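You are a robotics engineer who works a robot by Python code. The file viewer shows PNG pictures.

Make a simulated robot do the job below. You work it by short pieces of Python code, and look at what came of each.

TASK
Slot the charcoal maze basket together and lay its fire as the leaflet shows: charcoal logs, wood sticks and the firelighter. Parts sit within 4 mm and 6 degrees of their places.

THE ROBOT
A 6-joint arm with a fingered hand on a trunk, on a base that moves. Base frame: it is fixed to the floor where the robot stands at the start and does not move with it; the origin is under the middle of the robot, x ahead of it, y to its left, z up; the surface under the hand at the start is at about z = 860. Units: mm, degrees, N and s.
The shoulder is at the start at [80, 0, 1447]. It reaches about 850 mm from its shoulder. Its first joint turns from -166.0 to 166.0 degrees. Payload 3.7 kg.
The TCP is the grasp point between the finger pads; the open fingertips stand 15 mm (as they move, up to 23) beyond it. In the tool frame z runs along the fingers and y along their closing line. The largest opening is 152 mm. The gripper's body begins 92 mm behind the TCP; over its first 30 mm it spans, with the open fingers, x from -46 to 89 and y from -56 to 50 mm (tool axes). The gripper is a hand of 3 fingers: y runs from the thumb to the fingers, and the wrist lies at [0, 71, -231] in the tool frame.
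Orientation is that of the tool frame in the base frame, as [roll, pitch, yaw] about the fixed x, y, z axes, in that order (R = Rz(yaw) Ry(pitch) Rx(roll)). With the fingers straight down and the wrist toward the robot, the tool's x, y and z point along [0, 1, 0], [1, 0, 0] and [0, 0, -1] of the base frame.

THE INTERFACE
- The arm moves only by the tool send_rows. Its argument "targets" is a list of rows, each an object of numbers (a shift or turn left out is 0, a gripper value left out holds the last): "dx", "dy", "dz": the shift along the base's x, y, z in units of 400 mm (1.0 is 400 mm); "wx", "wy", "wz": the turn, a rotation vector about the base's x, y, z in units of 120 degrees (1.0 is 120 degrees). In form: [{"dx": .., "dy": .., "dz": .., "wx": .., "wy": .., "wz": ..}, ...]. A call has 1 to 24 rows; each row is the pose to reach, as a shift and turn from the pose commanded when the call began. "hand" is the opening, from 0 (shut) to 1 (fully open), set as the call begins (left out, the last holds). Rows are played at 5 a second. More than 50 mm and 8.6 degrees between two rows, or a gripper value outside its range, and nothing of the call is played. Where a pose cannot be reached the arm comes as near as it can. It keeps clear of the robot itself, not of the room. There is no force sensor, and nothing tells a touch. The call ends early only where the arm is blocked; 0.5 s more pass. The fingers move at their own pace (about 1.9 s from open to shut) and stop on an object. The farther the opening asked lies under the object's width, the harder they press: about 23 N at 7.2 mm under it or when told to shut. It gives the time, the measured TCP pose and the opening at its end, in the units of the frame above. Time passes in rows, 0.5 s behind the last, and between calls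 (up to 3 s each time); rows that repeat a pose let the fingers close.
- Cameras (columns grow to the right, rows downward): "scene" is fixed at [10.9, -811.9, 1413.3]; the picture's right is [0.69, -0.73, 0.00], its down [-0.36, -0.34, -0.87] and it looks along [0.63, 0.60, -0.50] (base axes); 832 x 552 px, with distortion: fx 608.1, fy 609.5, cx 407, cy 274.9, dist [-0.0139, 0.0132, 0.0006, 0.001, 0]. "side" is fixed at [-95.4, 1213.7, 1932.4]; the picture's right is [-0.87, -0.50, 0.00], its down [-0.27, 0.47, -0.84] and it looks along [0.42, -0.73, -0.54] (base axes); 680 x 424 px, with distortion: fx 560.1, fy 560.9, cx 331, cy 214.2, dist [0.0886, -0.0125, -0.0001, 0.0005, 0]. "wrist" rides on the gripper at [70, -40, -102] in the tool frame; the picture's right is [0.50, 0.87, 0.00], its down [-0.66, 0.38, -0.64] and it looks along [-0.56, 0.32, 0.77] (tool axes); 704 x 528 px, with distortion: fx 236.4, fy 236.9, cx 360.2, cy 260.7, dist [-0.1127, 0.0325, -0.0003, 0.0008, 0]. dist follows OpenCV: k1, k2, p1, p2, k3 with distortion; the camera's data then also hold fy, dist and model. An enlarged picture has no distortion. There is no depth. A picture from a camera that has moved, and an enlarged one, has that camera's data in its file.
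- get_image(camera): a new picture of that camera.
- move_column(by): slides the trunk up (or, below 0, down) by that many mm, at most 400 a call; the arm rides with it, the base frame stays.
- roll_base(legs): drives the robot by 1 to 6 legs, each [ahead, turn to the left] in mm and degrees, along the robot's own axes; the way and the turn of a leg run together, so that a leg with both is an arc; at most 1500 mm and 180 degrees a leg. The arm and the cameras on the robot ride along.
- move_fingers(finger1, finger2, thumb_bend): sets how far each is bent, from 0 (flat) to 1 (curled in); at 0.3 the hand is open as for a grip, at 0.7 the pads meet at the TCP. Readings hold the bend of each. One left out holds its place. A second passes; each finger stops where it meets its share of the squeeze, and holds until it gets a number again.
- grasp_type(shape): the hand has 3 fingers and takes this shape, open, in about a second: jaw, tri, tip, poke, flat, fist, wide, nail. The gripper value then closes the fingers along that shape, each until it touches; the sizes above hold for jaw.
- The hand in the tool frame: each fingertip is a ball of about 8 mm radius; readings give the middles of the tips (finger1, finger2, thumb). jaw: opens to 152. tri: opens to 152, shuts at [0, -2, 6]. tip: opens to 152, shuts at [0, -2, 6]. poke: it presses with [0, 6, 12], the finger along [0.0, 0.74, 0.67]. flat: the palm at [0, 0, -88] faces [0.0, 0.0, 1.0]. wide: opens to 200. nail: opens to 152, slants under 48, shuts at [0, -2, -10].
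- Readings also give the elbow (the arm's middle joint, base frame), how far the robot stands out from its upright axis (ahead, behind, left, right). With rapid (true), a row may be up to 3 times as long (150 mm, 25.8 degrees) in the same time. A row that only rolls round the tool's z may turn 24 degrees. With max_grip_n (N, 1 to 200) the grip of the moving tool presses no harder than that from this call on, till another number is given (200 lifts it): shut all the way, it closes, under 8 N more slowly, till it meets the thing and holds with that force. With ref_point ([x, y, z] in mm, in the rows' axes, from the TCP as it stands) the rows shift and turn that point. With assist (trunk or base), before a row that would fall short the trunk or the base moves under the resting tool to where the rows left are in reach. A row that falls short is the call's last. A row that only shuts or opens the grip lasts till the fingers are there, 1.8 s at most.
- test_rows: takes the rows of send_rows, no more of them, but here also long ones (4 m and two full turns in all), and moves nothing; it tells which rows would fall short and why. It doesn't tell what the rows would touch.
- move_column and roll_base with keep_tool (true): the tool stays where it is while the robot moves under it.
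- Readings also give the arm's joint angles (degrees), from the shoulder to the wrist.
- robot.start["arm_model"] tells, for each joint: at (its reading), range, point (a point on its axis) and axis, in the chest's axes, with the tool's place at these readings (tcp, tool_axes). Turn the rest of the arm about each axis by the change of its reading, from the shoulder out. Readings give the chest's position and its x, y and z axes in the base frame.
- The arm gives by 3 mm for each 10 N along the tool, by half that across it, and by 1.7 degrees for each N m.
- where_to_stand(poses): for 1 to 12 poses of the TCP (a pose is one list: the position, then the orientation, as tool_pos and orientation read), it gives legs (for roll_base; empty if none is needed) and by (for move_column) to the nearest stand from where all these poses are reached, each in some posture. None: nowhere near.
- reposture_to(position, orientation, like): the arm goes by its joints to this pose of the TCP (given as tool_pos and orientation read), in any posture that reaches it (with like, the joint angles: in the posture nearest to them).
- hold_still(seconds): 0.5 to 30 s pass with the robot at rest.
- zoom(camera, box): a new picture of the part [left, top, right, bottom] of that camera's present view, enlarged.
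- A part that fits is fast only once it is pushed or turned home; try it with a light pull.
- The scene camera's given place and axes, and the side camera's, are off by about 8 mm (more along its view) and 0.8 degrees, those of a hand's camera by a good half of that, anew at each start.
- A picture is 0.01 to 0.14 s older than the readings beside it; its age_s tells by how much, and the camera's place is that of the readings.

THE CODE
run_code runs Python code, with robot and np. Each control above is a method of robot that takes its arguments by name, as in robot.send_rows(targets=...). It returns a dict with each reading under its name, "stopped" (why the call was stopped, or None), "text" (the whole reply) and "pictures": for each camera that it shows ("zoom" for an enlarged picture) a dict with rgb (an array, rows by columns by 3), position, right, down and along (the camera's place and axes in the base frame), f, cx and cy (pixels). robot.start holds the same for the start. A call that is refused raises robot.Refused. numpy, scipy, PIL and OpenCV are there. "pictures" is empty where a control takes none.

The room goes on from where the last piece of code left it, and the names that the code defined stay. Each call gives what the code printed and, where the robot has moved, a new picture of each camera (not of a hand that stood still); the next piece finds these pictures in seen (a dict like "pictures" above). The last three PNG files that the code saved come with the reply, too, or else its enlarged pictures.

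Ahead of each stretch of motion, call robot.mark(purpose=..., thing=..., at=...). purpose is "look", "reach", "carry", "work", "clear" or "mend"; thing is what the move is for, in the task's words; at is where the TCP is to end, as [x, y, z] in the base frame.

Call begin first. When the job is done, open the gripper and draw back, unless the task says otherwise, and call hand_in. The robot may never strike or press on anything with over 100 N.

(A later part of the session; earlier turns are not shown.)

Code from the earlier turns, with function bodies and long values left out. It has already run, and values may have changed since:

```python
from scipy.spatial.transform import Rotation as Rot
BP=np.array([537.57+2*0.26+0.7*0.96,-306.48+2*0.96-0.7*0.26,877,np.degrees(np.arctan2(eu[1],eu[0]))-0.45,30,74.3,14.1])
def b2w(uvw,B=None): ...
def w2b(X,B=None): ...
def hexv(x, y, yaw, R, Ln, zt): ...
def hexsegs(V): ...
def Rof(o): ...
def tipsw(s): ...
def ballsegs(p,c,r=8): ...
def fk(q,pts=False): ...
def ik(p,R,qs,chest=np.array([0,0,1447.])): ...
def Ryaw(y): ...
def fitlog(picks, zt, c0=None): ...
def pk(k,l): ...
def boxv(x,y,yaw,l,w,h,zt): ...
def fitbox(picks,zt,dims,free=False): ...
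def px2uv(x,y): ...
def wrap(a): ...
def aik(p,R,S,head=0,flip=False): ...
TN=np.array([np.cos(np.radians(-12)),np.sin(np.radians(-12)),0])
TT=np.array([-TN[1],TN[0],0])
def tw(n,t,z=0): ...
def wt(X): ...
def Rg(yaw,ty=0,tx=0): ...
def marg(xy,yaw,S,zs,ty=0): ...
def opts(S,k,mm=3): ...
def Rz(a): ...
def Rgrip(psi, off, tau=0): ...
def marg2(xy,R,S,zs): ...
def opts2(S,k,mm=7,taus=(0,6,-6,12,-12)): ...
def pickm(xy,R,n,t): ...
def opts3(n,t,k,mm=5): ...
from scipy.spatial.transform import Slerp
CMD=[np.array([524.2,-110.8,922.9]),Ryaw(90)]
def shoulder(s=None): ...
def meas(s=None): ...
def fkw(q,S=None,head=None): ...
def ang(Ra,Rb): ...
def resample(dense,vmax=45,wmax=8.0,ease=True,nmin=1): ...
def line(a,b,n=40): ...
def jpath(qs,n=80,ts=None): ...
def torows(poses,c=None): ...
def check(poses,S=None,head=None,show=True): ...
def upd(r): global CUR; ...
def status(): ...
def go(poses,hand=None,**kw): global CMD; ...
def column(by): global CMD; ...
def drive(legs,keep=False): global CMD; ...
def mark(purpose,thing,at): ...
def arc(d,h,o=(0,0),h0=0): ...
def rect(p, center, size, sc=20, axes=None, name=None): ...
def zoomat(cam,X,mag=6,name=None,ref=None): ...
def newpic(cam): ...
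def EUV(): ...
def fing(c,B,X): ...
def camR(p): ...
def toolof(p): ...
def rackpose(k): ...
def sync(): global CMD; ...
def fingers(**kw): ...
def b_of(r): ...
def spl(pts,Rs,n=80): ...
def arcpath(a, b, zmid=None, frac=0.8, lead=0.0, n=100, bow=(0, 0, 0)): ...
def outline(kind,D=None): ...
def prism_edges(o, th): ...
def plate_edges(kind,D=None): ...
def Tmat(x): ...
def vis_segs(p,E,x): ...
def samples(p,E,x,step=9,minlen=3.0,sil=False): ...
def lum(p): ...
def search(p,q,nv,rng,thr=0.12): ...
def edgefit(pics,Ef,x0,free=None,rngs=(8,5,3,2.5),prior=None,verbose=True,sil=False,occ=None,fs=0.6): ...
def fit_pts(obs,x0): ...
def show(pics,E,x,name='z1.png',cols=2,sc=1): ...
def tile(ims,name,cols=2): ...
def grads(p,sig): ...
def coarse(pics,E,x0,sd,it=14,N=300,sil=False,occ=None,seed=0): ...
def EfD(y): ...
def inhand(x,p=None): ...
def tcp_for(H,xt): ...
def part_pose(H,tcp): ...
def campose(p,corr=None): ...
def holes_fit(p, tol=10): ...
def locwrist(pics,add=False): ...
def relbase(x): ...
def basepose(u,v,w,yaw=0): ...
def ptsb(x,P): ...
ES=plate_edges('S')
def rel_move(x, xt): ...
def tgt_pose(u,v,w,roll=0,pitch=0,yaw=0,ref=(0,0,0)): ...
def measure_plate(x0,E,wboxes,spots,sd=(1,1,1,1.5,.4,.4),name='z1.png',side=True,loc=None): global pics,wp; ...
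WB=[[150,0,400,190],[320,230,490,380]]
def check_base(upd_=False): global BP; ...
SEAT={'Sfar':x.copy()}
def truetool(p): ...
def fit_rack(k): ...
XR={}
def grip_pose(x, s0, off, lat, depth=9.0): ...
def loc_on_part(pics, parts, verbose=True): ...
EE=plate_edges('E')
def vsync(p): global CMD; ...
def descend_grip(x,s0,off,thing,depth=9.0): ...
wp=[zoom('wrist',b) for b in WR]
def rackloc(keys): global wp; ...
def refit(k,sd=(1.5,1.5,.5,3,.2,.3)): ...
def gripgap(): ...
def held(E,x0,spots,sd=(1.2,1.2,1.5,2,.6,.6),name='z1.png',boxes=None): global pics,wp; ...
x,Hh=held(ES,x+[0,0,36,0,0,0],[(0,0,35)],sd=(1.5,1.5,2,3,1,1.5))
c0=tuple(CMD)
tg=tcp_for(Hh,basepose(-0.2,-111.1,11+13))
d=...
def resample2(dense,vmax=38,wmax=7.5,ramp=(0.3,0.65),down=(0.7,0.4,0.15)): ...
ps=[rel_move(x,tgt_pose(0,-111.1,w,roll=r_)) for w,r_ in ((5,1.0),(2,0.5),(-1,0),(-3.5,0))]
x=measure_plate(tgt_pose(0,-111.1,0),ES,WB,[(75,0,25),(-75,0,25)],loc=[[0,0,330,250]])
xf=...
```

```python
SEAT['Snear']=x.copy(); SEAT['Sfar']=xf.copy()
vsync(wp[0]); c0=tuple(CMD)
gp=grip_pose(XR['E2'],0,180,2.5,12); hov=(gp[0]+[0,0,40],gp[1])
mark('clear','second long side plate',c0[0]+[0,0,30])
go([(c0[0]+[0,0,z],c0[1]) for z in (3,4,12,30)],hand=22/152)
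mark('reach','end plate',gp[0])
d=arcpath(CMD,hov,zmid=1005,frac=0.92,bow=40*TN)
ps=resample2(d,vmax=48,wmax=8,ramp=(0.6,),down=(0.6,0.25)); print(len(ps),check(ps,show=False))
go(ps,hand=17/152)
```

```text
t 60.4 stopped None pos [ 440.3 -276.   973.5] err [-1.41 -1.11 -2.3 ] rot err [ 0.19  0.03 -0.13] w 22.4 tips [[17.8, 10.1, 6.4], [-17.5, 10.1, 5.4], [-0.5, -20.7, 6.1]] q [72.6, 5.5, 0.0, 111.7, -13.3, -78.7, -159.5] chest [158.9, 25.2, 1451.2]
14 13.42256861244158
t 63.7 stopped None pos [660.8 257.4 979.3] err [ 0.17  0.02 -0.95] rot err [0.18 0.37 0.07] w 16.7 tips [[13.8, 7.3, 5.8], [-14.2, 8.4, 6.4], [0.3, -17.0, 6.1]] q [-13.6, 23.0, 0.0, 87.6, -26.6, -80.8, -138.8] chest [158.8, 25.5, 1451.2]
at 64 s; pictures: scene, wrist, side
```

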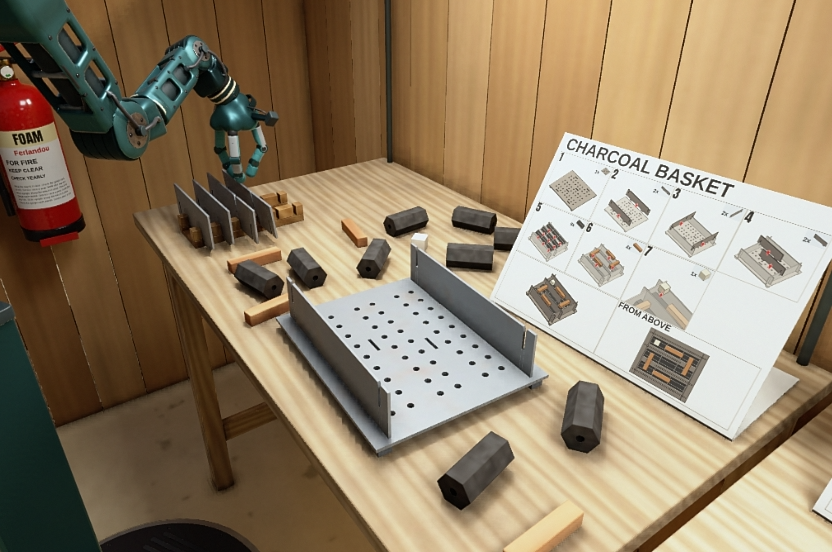

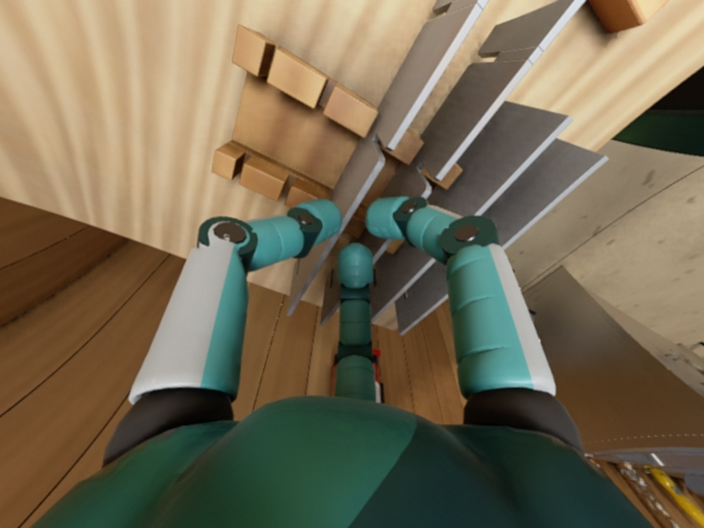

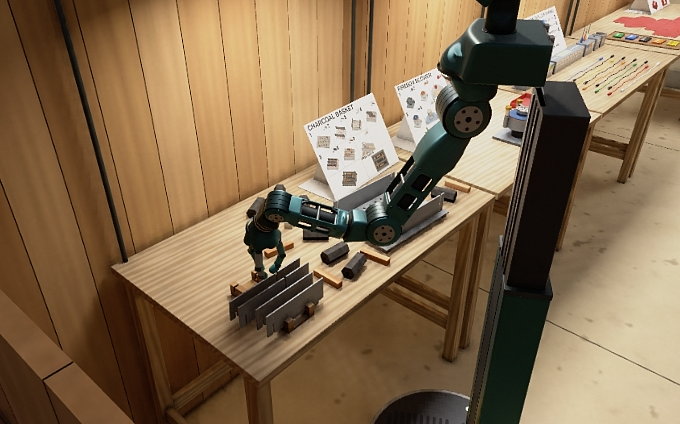

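```python
def refit_seat(key,E,spots,side=True):
    R,t=Tmat(SEAT[key]); P=[zoomat('scene',R@np.array(s,float)+t) for s in spots]+([zoomat('side',R@np.mean(spots,0)+t)] if side else [])
    SEAT[key]=edgefit(P,lambda y:E,SEAT[key],rngs=(6,4,2.5),verbose=False); print(key,relbase(SEAT[key])); return P
for k in ('Sfar','Snear'): refit_seat(k,ES,[(75,0,30),(-75,0,30)])
WR=[[330,0,620,220],[240,220,440,350]]
t=rackloc(['E2','E1','D2','D1']); vsync(wp[0]); show(wp,EE,XR['E2'])
up_=XR['E2'].copy(); up_[3]=0
ga=grip_pose(XR['E2'],0,180,3.8,3); gb=grip_pose(XR['E2'],0,180,2.0,8); gc=grip_pose(up_,0,180,3.0,13)
ps=[(ga[0]+[0,0,18],ga[1]),(ga[0]+[0,0,6],ga[1]),ga,((gb[0]*2+gc[0])/3,gb[1]),gc]
print([p[0] for p in ps]); go(ps)
refit('E2',sd=(1.5,1.5,.5,4,.2,.3)); t=rackloc(['E2','E1','D2','D1']); R_,t_=Tmat(XR['E2']); print('TCP in plate frame',(t[0]-t_)@R_); vsync(wp[0]); show(wp,EE,XR['E2'])
```

```text
Sfar [  0.16 111.19  -0.22  -0.09  -0.05  -0.29]
Snear [   0.15 -111.7    -0.02    0.08   -0.03   -0.04]
dc [ 1.31  1.11  1.34 -0.01  0.21  0.09] true-CMD [ 0.37  2.93 -1.02]
[array([658.56, 257.8 , 967.22]), array([658.56, 257.8 , 955.22]), array([658.56, 257.8 , 949.22]), array([662.27, 257.01, 942.66]), array([665.28, 256.37, 939.49])]
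t 65.1 stopped None pos [665.9 253.9 939. ] err [ 0.62 -2.47 -0.49] rot err [-0.17  0.14  0.07] w 16.7 tips [[13.8, 7.3, 5.8], [-14.2, 8.4, 6.4], [0.3, -17.0, 6.1]] q [-13.0, 21.7, 0.0, 80.8, -27.6, -73.1, -135.6] chest [159.0, 25.7, 1451.2]
fit [668.25 255.75 876.1   -0.51  -0.06  77.7 ] sd [0.08 0.11 0.08 0.09 0.05 0.03] [('sc', 275, 157, 0.18), ('si', 193, 105, 0.21), ('si', 245, 144, 0.27)]
dc [ 1.24 -0.09 -0.21 -0.16  0.04  0.03] true-CMD [-0.98 -1.53 -0.08]
TCP in plate frame [-1.66  3.1  63.34]
at 65 s; pictures: scene, wrist, side, z1.png
```

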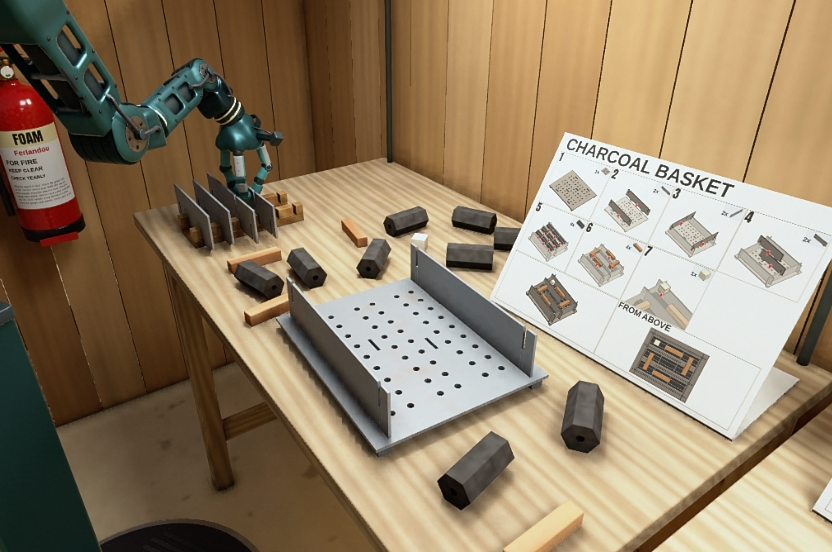

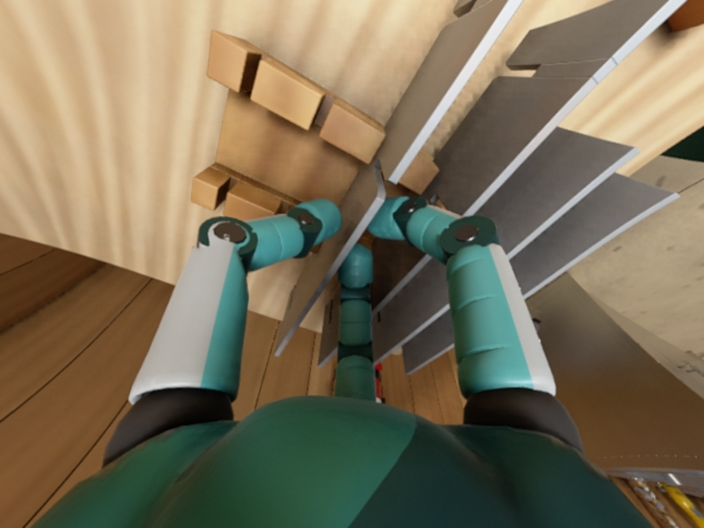

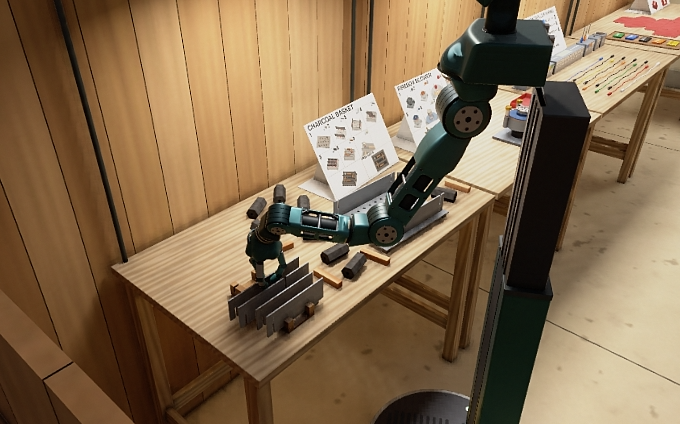

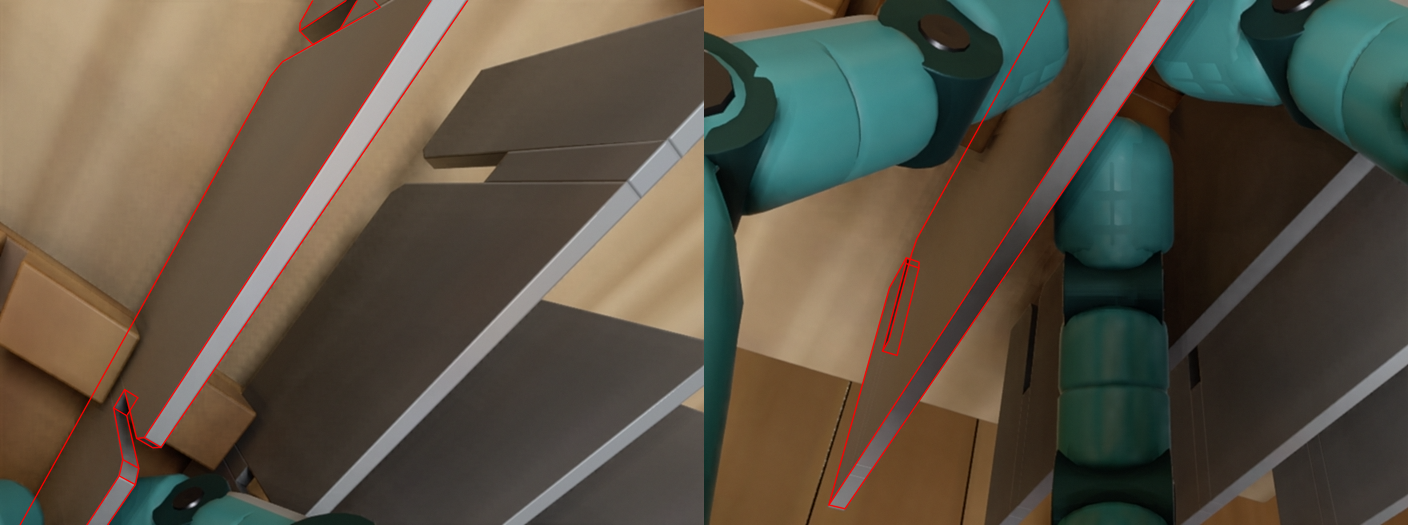

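```python
c0=(CMD[0]+1.8*TT-0.5*TN,CMD[1]); mark('reach','end plate',c0[0])
go([c0]*5,hand=0)
mark('carry','end plate',c0[0]+[0,0,88])
go([(c0[0]+[0,0,z],c0[1]) for z in (3,9,20,36,54,70,82,88)])
WBT=[[330,0,580,190],[240,230,410,380]]
x,Hh=held(EE,XR['E2']+[0,0,88,0,0,0],[(0,0,35)],sd=(1.5,1.5,2,3,1.5,1.5),boxes=WBT)
```

```text
t 66.5 stopped None pos [664.9 253.  937.7] err [ 0.72 -3.71 -1.71] rot err [-0.15  0.01  0.03] w 3.3 tips [[6.5, 2.7, 5.3], [-5.5, 3.0, 5.7], [0.0, -10.8, 6.1]] q [-13.1, 21.8, 0.0, 80.3, -27.7, -72.9, -135.2] chest [157.4, 26.0, 1451.1]
t 68.6 stopped None pos [ 665.   254.  1025.5] err [ 0.82 -2.71 -1.91] rot err [ 0.18 -0.37  0.03] w 3.3 tips [[6.5, 2.7, 5.3], [-5.3, 3.2, 5.9], [0.0, -10.8, 6.1]] q [-13.0, 25.1, 0.0, 94.4, -26.2, -88.2, -143.2] chest [159.3, 25.1, 1451.6]
fit [668.18 255.39 963.98   1.29   0.52  77.44] sd [0.07 0.08 0.08 0.08 0.05 0.02] [('sc', 273, 199, 0.19), ('si', 237, 190, 0.33)]
fit [668.19 255.39 963.97   1.28   0.52  77.44] sd [0.03 0.05 0.05 0.03 0.03 0.01] [('sc', 273, 200, 0.19), ('si', 237, 188, 0.34), ('wr', 196, 176, 0.19), ('wr', 175, 146, 0.12)]
TCP in part [-0.56  4.67 61.26] true-CMD [ 0.78 -0.6  -2.08] pose [668.19 255.39 963.97   1.28   0.52  77.44]
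at 69 s; pictures: scene, wrist, side, z1.png
```

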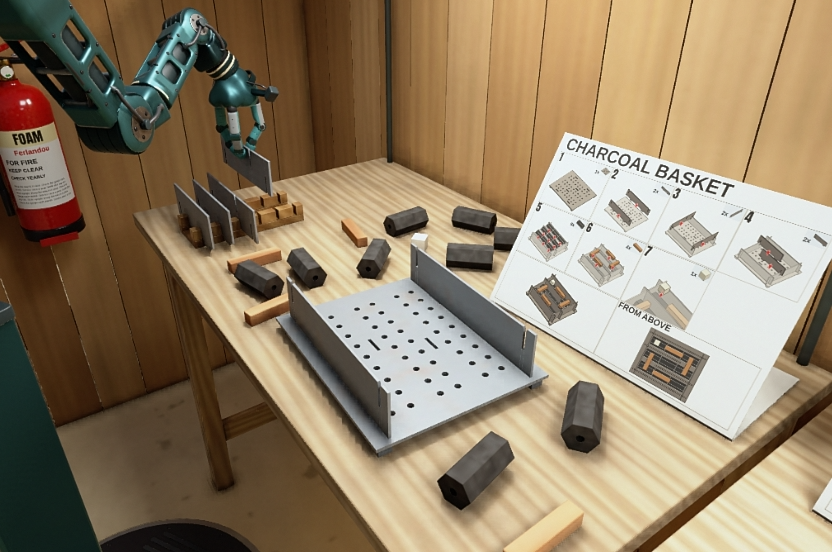

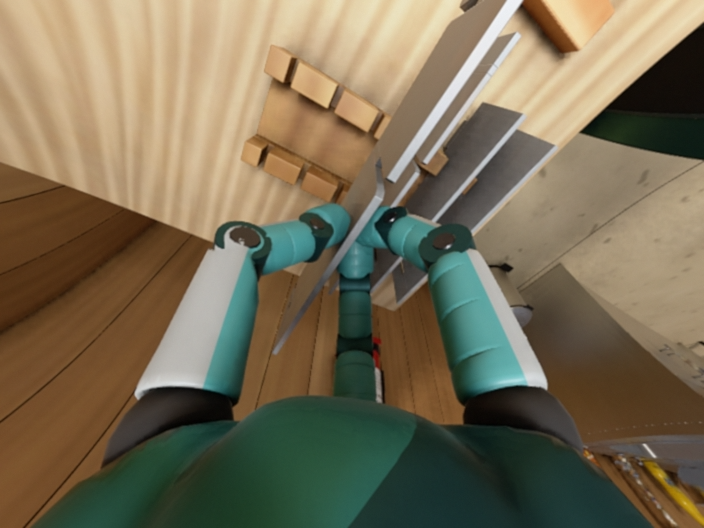

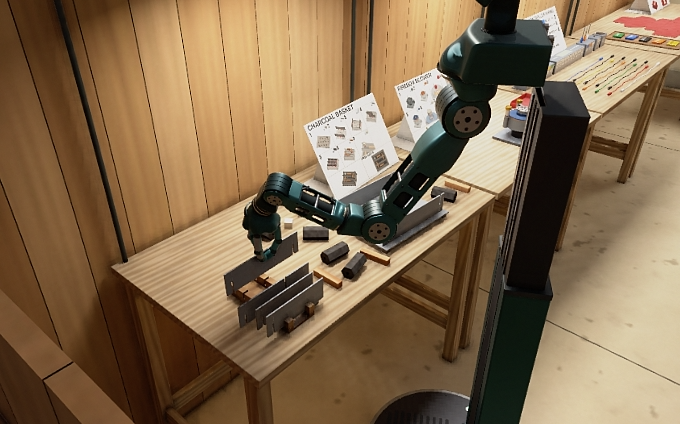

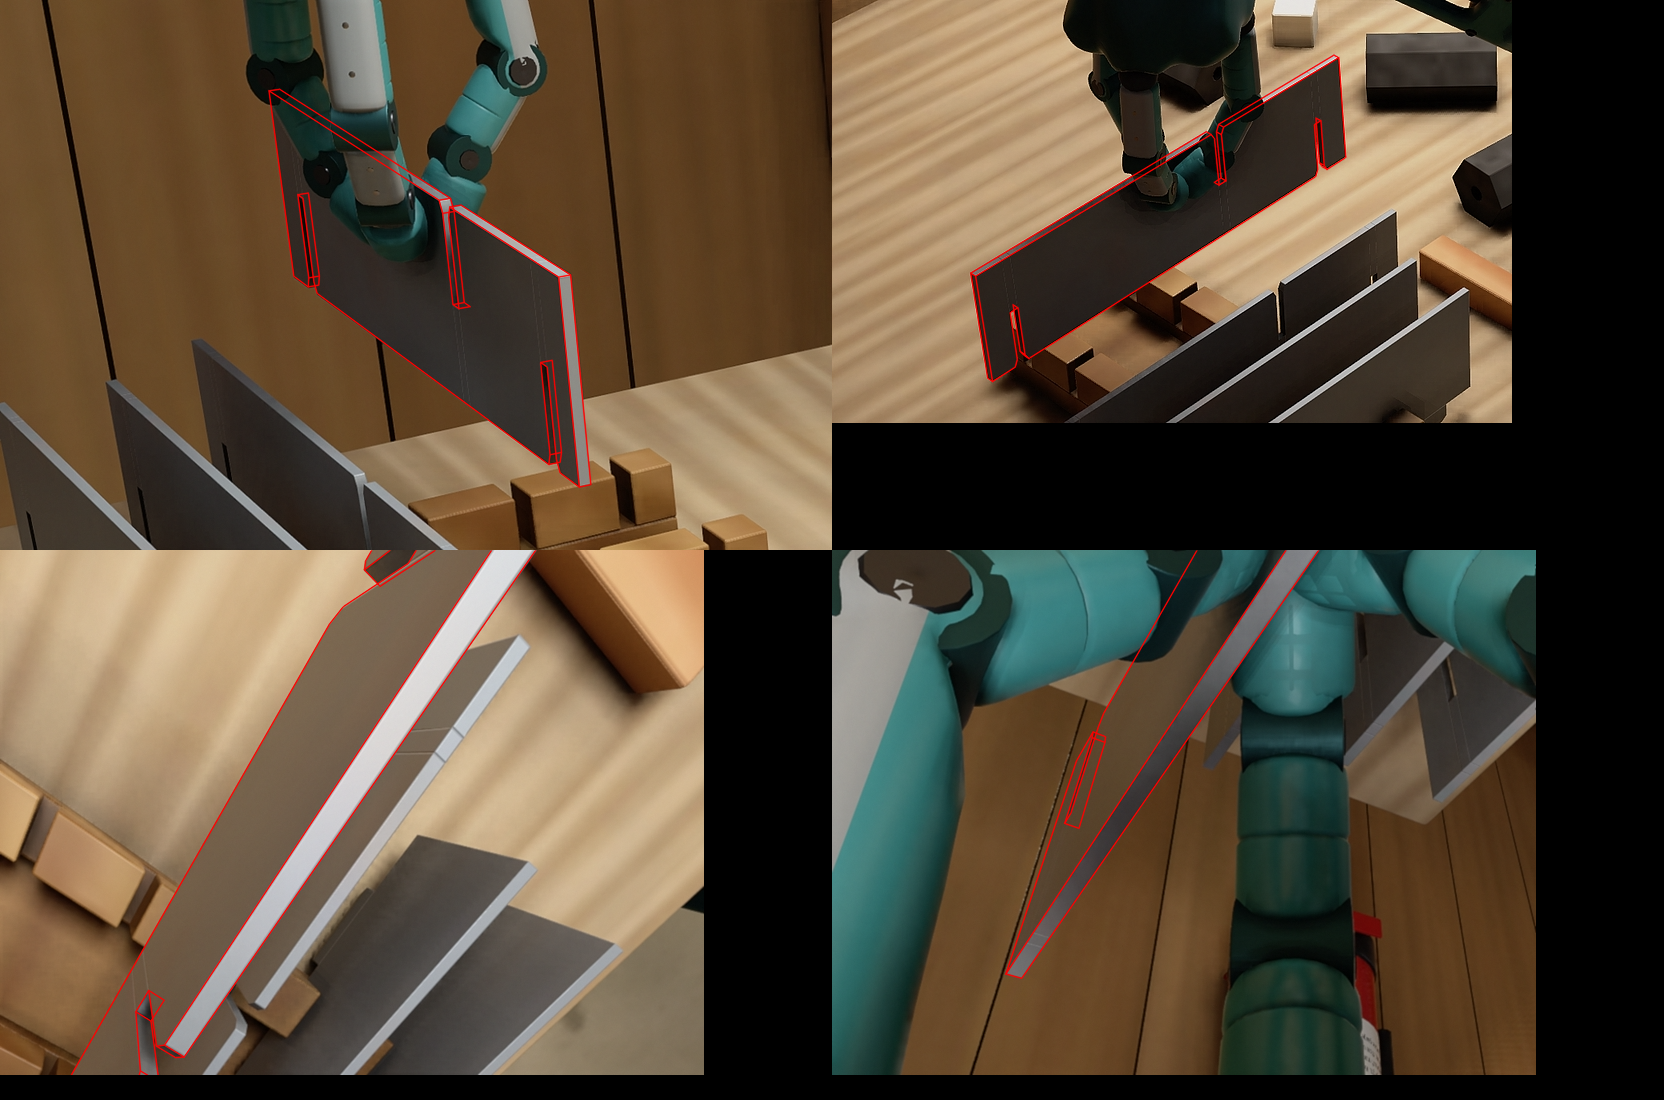

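```python
vsync(wp[0]); c0=tuple(CMD)
xt=np.r_[b2w([-136.85,0,82]),0.6,0,BP[3]-90]; tg=tcp_for(Hh,xt)
d=arcpath(c0,tg,zmid=1040,frac=0.93)
ps=resample2(d,vmax=42,wmax=6.5); print(len(ps),check(ps,show=False))
mark('carry','end plate',tg[0]-[0,0,82])
go(ps)
def relb(x,yaw):
    R,t=Tmat(x); return np.r_[w2b(t),Rot.from_matrix(Rz(-BP[3]-yaw)@R).as_euler('xyz',degrees=True)]
x=measure_plate(part_pose(Hh,meas()),EE,WBT,[(70,0,25),(-70,0,25)],sd=(1.5,1.5,1.5,2,1.5,1),loc=[[400,0,704,300]])
print(relb(x,-90),ptsb(x,[(-111.1,0,0),(111.1,0,0)]))
for k in ('Sfar','Snear'): print(k,ptsb(SEAT[k],[(-137,0,70)]))
```

```text
20 15.302383997684174
t 73.8 stopped None pos [ 509.6 -434.9 1023. ] err [ 2.12 -2.26 -0.39] rot err [-0.2   0.3   0.27] w 3.1 tips [[5.4, 3.2, 5.1], [-4.7, 3.3, 3.6], [0.0, -10.8, 6.1]] q [72.8, 39.4, 0.0, 67.5, -30.9, -79.4, -130.7] chest [159.3, 23.7, 1451.6]
holes [8, 24] dc [ 0.45 -0.16 -0.95 -0.1   0.06  0.07] rms px 0.08
fit [ 508.21 -438.95  961.08    0.49    0.73  -16.07] sd [0.04 0.03 0.03 0.02 0.02 0.01] [('sc', 272, 223, 0.24), ('sc', 317, 268, 0.31), ('si', 225, 150, 0.65), ('wr', 197, 118, 0.44), ('wr', 174, 137, 0.27)]
rel base [-138.68    1.89   80.99    0.49    0.73  -89.98]
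[-138.68    1.89   80.99    0.49    0.73    0.02] [[-138.71 -109.2    82.4 ]
 [-138.64  112.98   79.58]]
Sfar [[-136.9   110.37   69.66]]
Snear [[-136.89 -111.71   69.91]]
at 74 s; pictures: scene, wrist, side, z1.png
```

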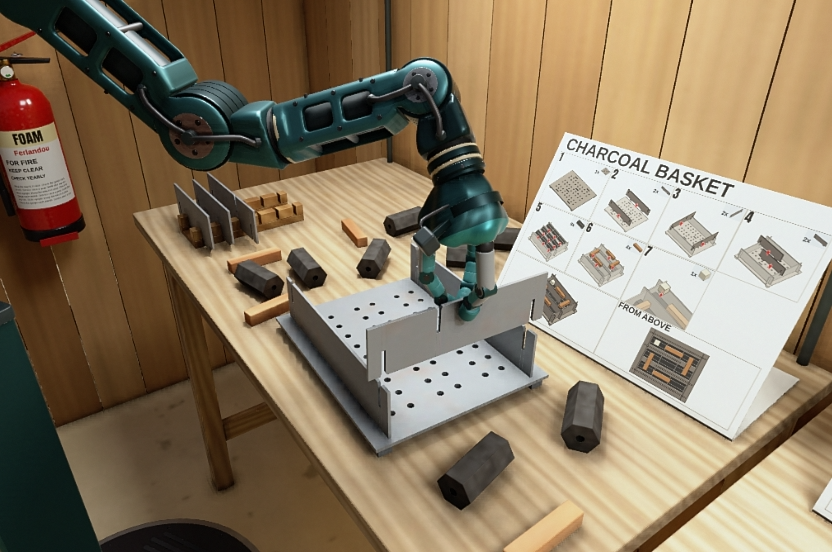

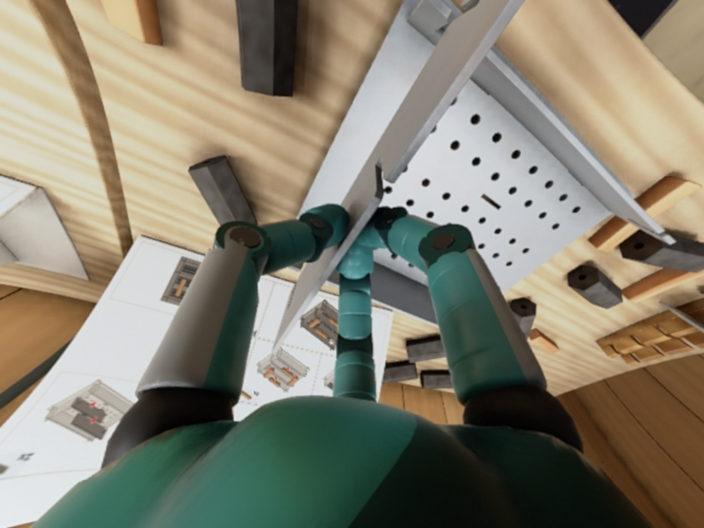

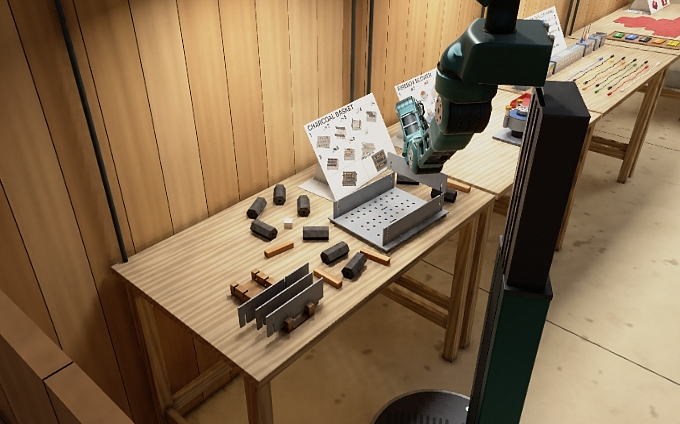

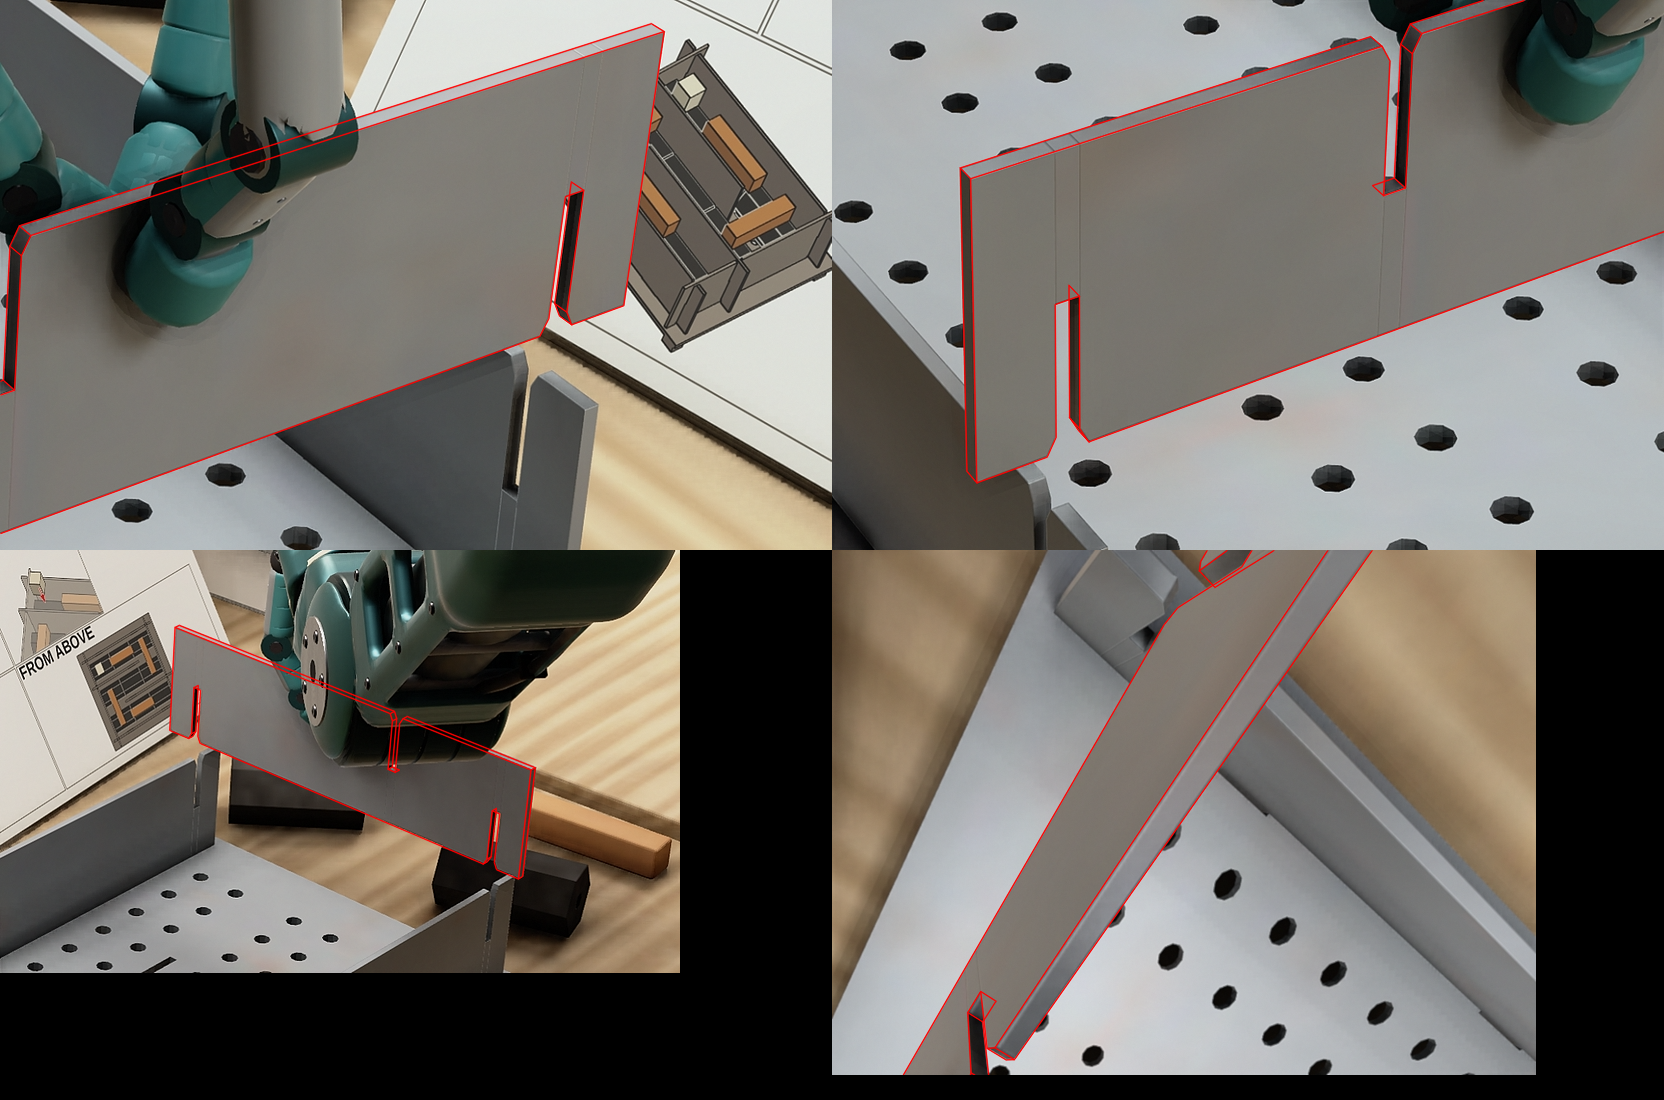

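```python
ps=[rel_move(x,tgt_pose(-136.9,-0.6,w,roll=0.3,yaw=-90)) for w in (77,72,66,58,49,42,39)]
go(ps)
x=measure_plate(tgt_pose(-136.9,-0.6,39,roll=0.3,yaw=-90),EE,WBT,[(70,0,25),(-70,0,25)],sd=(1.2,1.2,1.2,1.5,.7,.5),loc=[[400,0,704,300]])
print(relb(x,-90),ptsb(x,[(-111.1,0,0),(111.1,0,0)]))
```

```text
t 75.5 stopped None pos [ 504.2 -432.   980.3] err [-0.68 -2.18 -1.04] rot err [0.31 0.28 0.39] w 3.1 tips [[5.4, 3.2, 5.1], [-4.7, 3.3, 3.6], [0.0, -10.8, 6.1]] q [73.3, 37.1, 0.0, 62.8, -31.0, -72.9, -127.0] chest [159.3, 23.6, 1451.6]
holes [7, 2, 26] dc [-0.23 -0.75 -0.2  -0.11  0.12  0.06] rms px 0.16
fit [ 505.   -435.05  918.28    0.73   -0.51  -15.99] sd [0.04 0.03 0.03 0.03 0.02 0.01] [('sc', 269, 201, 0.38), ('sc', 317, 246, 0.31), ('si', 225, 149, 0.48), ('wr', 198, 115, 0.5), ('wr', 174, 128, 0.26)]
rel base [-135.83   -2.28   38.2     0.73   -0.51  -89.9 ]
[-135.83   -2.28   38.2     0.73   -0.51    0.1 ] [[-136.03 -113.38   37.2 ]
 [-135.62  108.82   39.19]]
at 76 s; pictures: scene, wrist, side, z1.png
```

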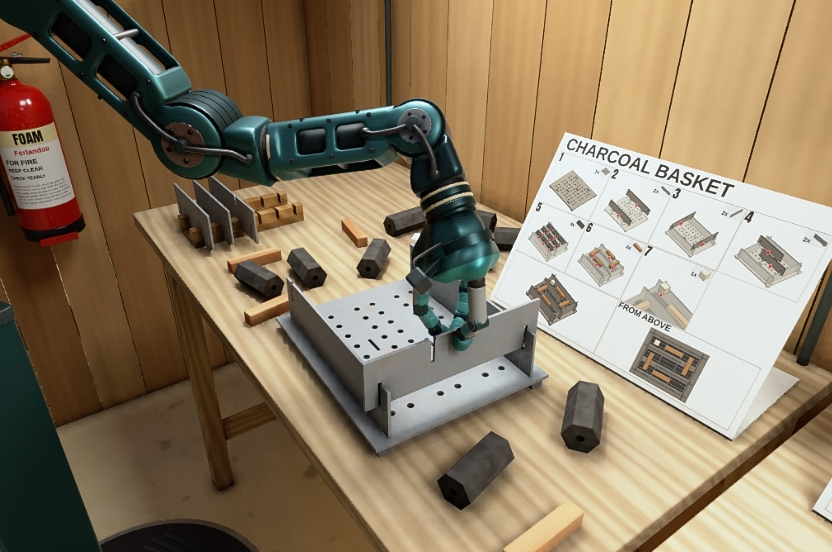

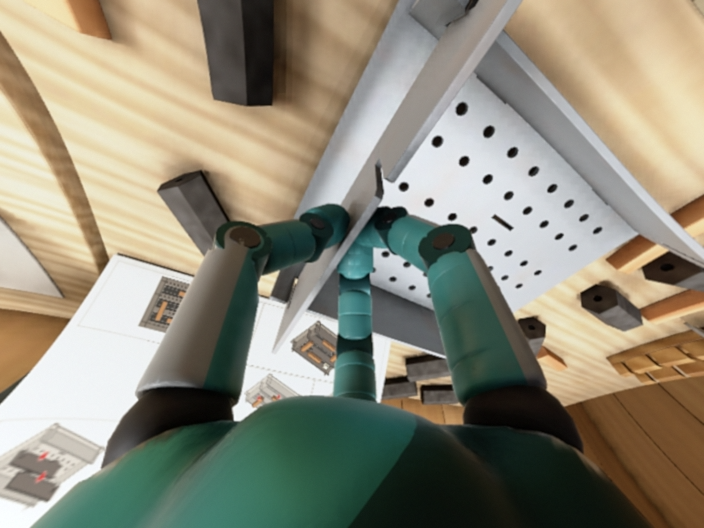

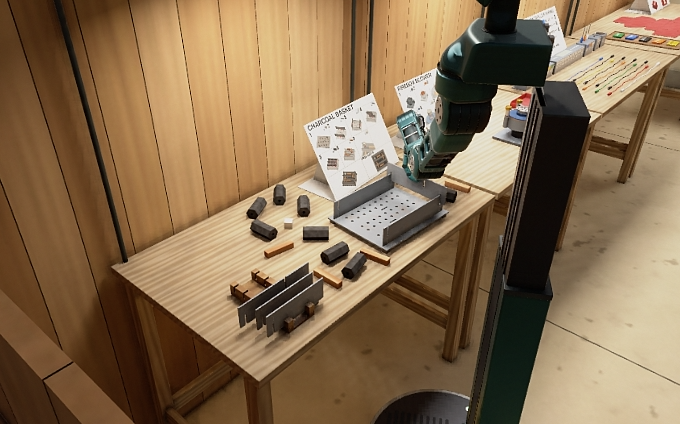

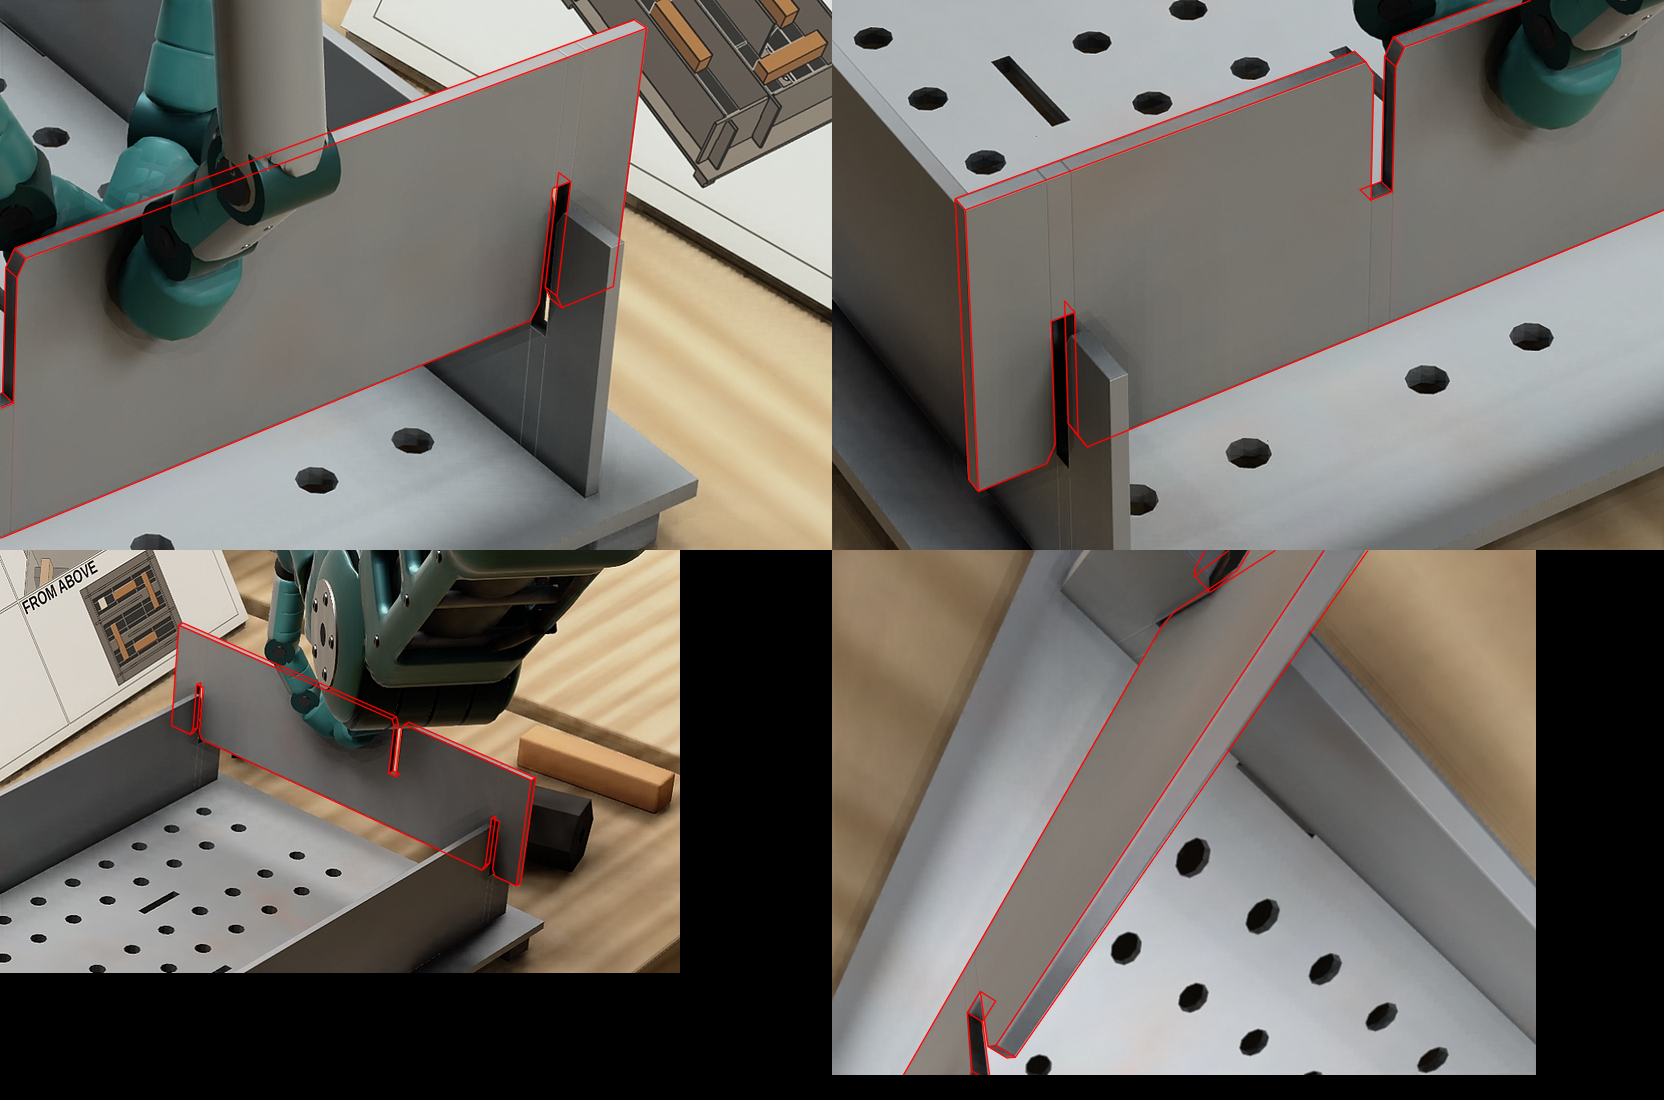

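```python
mark('work','end plate',CMD[0]-[0,0,40])
ps=[rel_move(x,tgt_pose(-136.8,-0.6,w,roll=0.2,yaw=-90)) for w in (37,35,32,29,25)]
go(ps)
x=measure_plate(tgt_pose(-136.8,-0.6,26,roll=0.2,yaw=-90),EE,WBT,[(70,0,25),(-70,0,25)],sd=(1,1,2.5,1,.7,.4),loc=[[400,0,704,300]])
rb=relb(x,-90); print(rb)
if rb[2]<28:
    ps=[rel_move(x,tgt_pose(-136.8,-0.5,w,yaw=-90)) for w in (20,13,7,2,-1,-3.5)]
    go(ps)
    x=measure_plate(tgt_pose(-136.8,-0.5,0,yaw=-90),EE,WBT,[(70,0,25),(-70,0,25)],sd=(.7,.7,1,.7,.4,.3),loc=[[400,0,704,300]]); print(relb(x,-90)); check_base()
```

```text
t 77.0 stopped None pos [ 509.1 -432.2  968.5] err [ 2.16 -1.38  0.39] rot err [ 0.02  0.25 -0.22] w 3.1 tips [[5.4, 3.2, 5.1], [-4.7, 3.3, 3.6], [0.0, -10.8, 6.1]] q [72.4, 37.6, 0.0, 58.8, -33.2, -70.6, -124.0] chest [159.4, 23.4, 1451.6]
holes [7, 2, 27] dc [ 0.67 -1.45 -0.25  0.02  0.14  0.15] rms px 0.09
fit [ 506.   -435.54  906.27   -0.25    2.37  -16.28] sd [0.04 0.03 0.03 0.02 0.02 0.01] [('sc', 281, 208, 0.22), ('sc', 302, 211, 0.32), ('si', 222, 132, 0.83), ('wr', 190, 117, 0.36), ('wr', 169, 120, 0.26)]
rel base [-136.02   -1.18   26.19   -0.25    2.37  -90.19]
[-136.02   -1.18   26.19   -0.25    2.37   -0.19]
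t 78.4 stopped None pos [ 505.7 -433.2  941.6] err [ 0.87 -1.89  3.23] rot err [0.1 0.3 0.2] w 3.1 tips [[5.4, 3.2, 5.1], [-4.7, 3.3, 3.6], [0.0, -10.8, 6.1]] q [73.6, 35.9, 0.0, 56.2, -32.1, -64.7, -121.9] chest [159.5, 24.0, 1451.6]
holes [5, 3, 22] dc [-0.58  0.17 -0.51 -0.09  0.08  0.12] rms px 0.08
fit [ 506.07 -435.92  879.74    0.65   -0.05  -16.24] sd [0.04 0.04 0.04 0.03 0.03 0.02] [('sc', 285, 211, 0.38), ('sc', 314, 246, 0.2), ('si', 221, 128, 0.78), ('wr', 193, 118, 0.59), ('wr', 170, 90, 0.63)]
rel base [-136.36   -1.     -0.34    0.65   -0.05  -90.15]
[-136.36   -1.     -0.34    0.65   -0.05   -0.15]
base moved [ 0.02  0.04 -0.  ] n 19 rms 0.03
at 78 s; pictures: scene, wrist, side, z1.png
```

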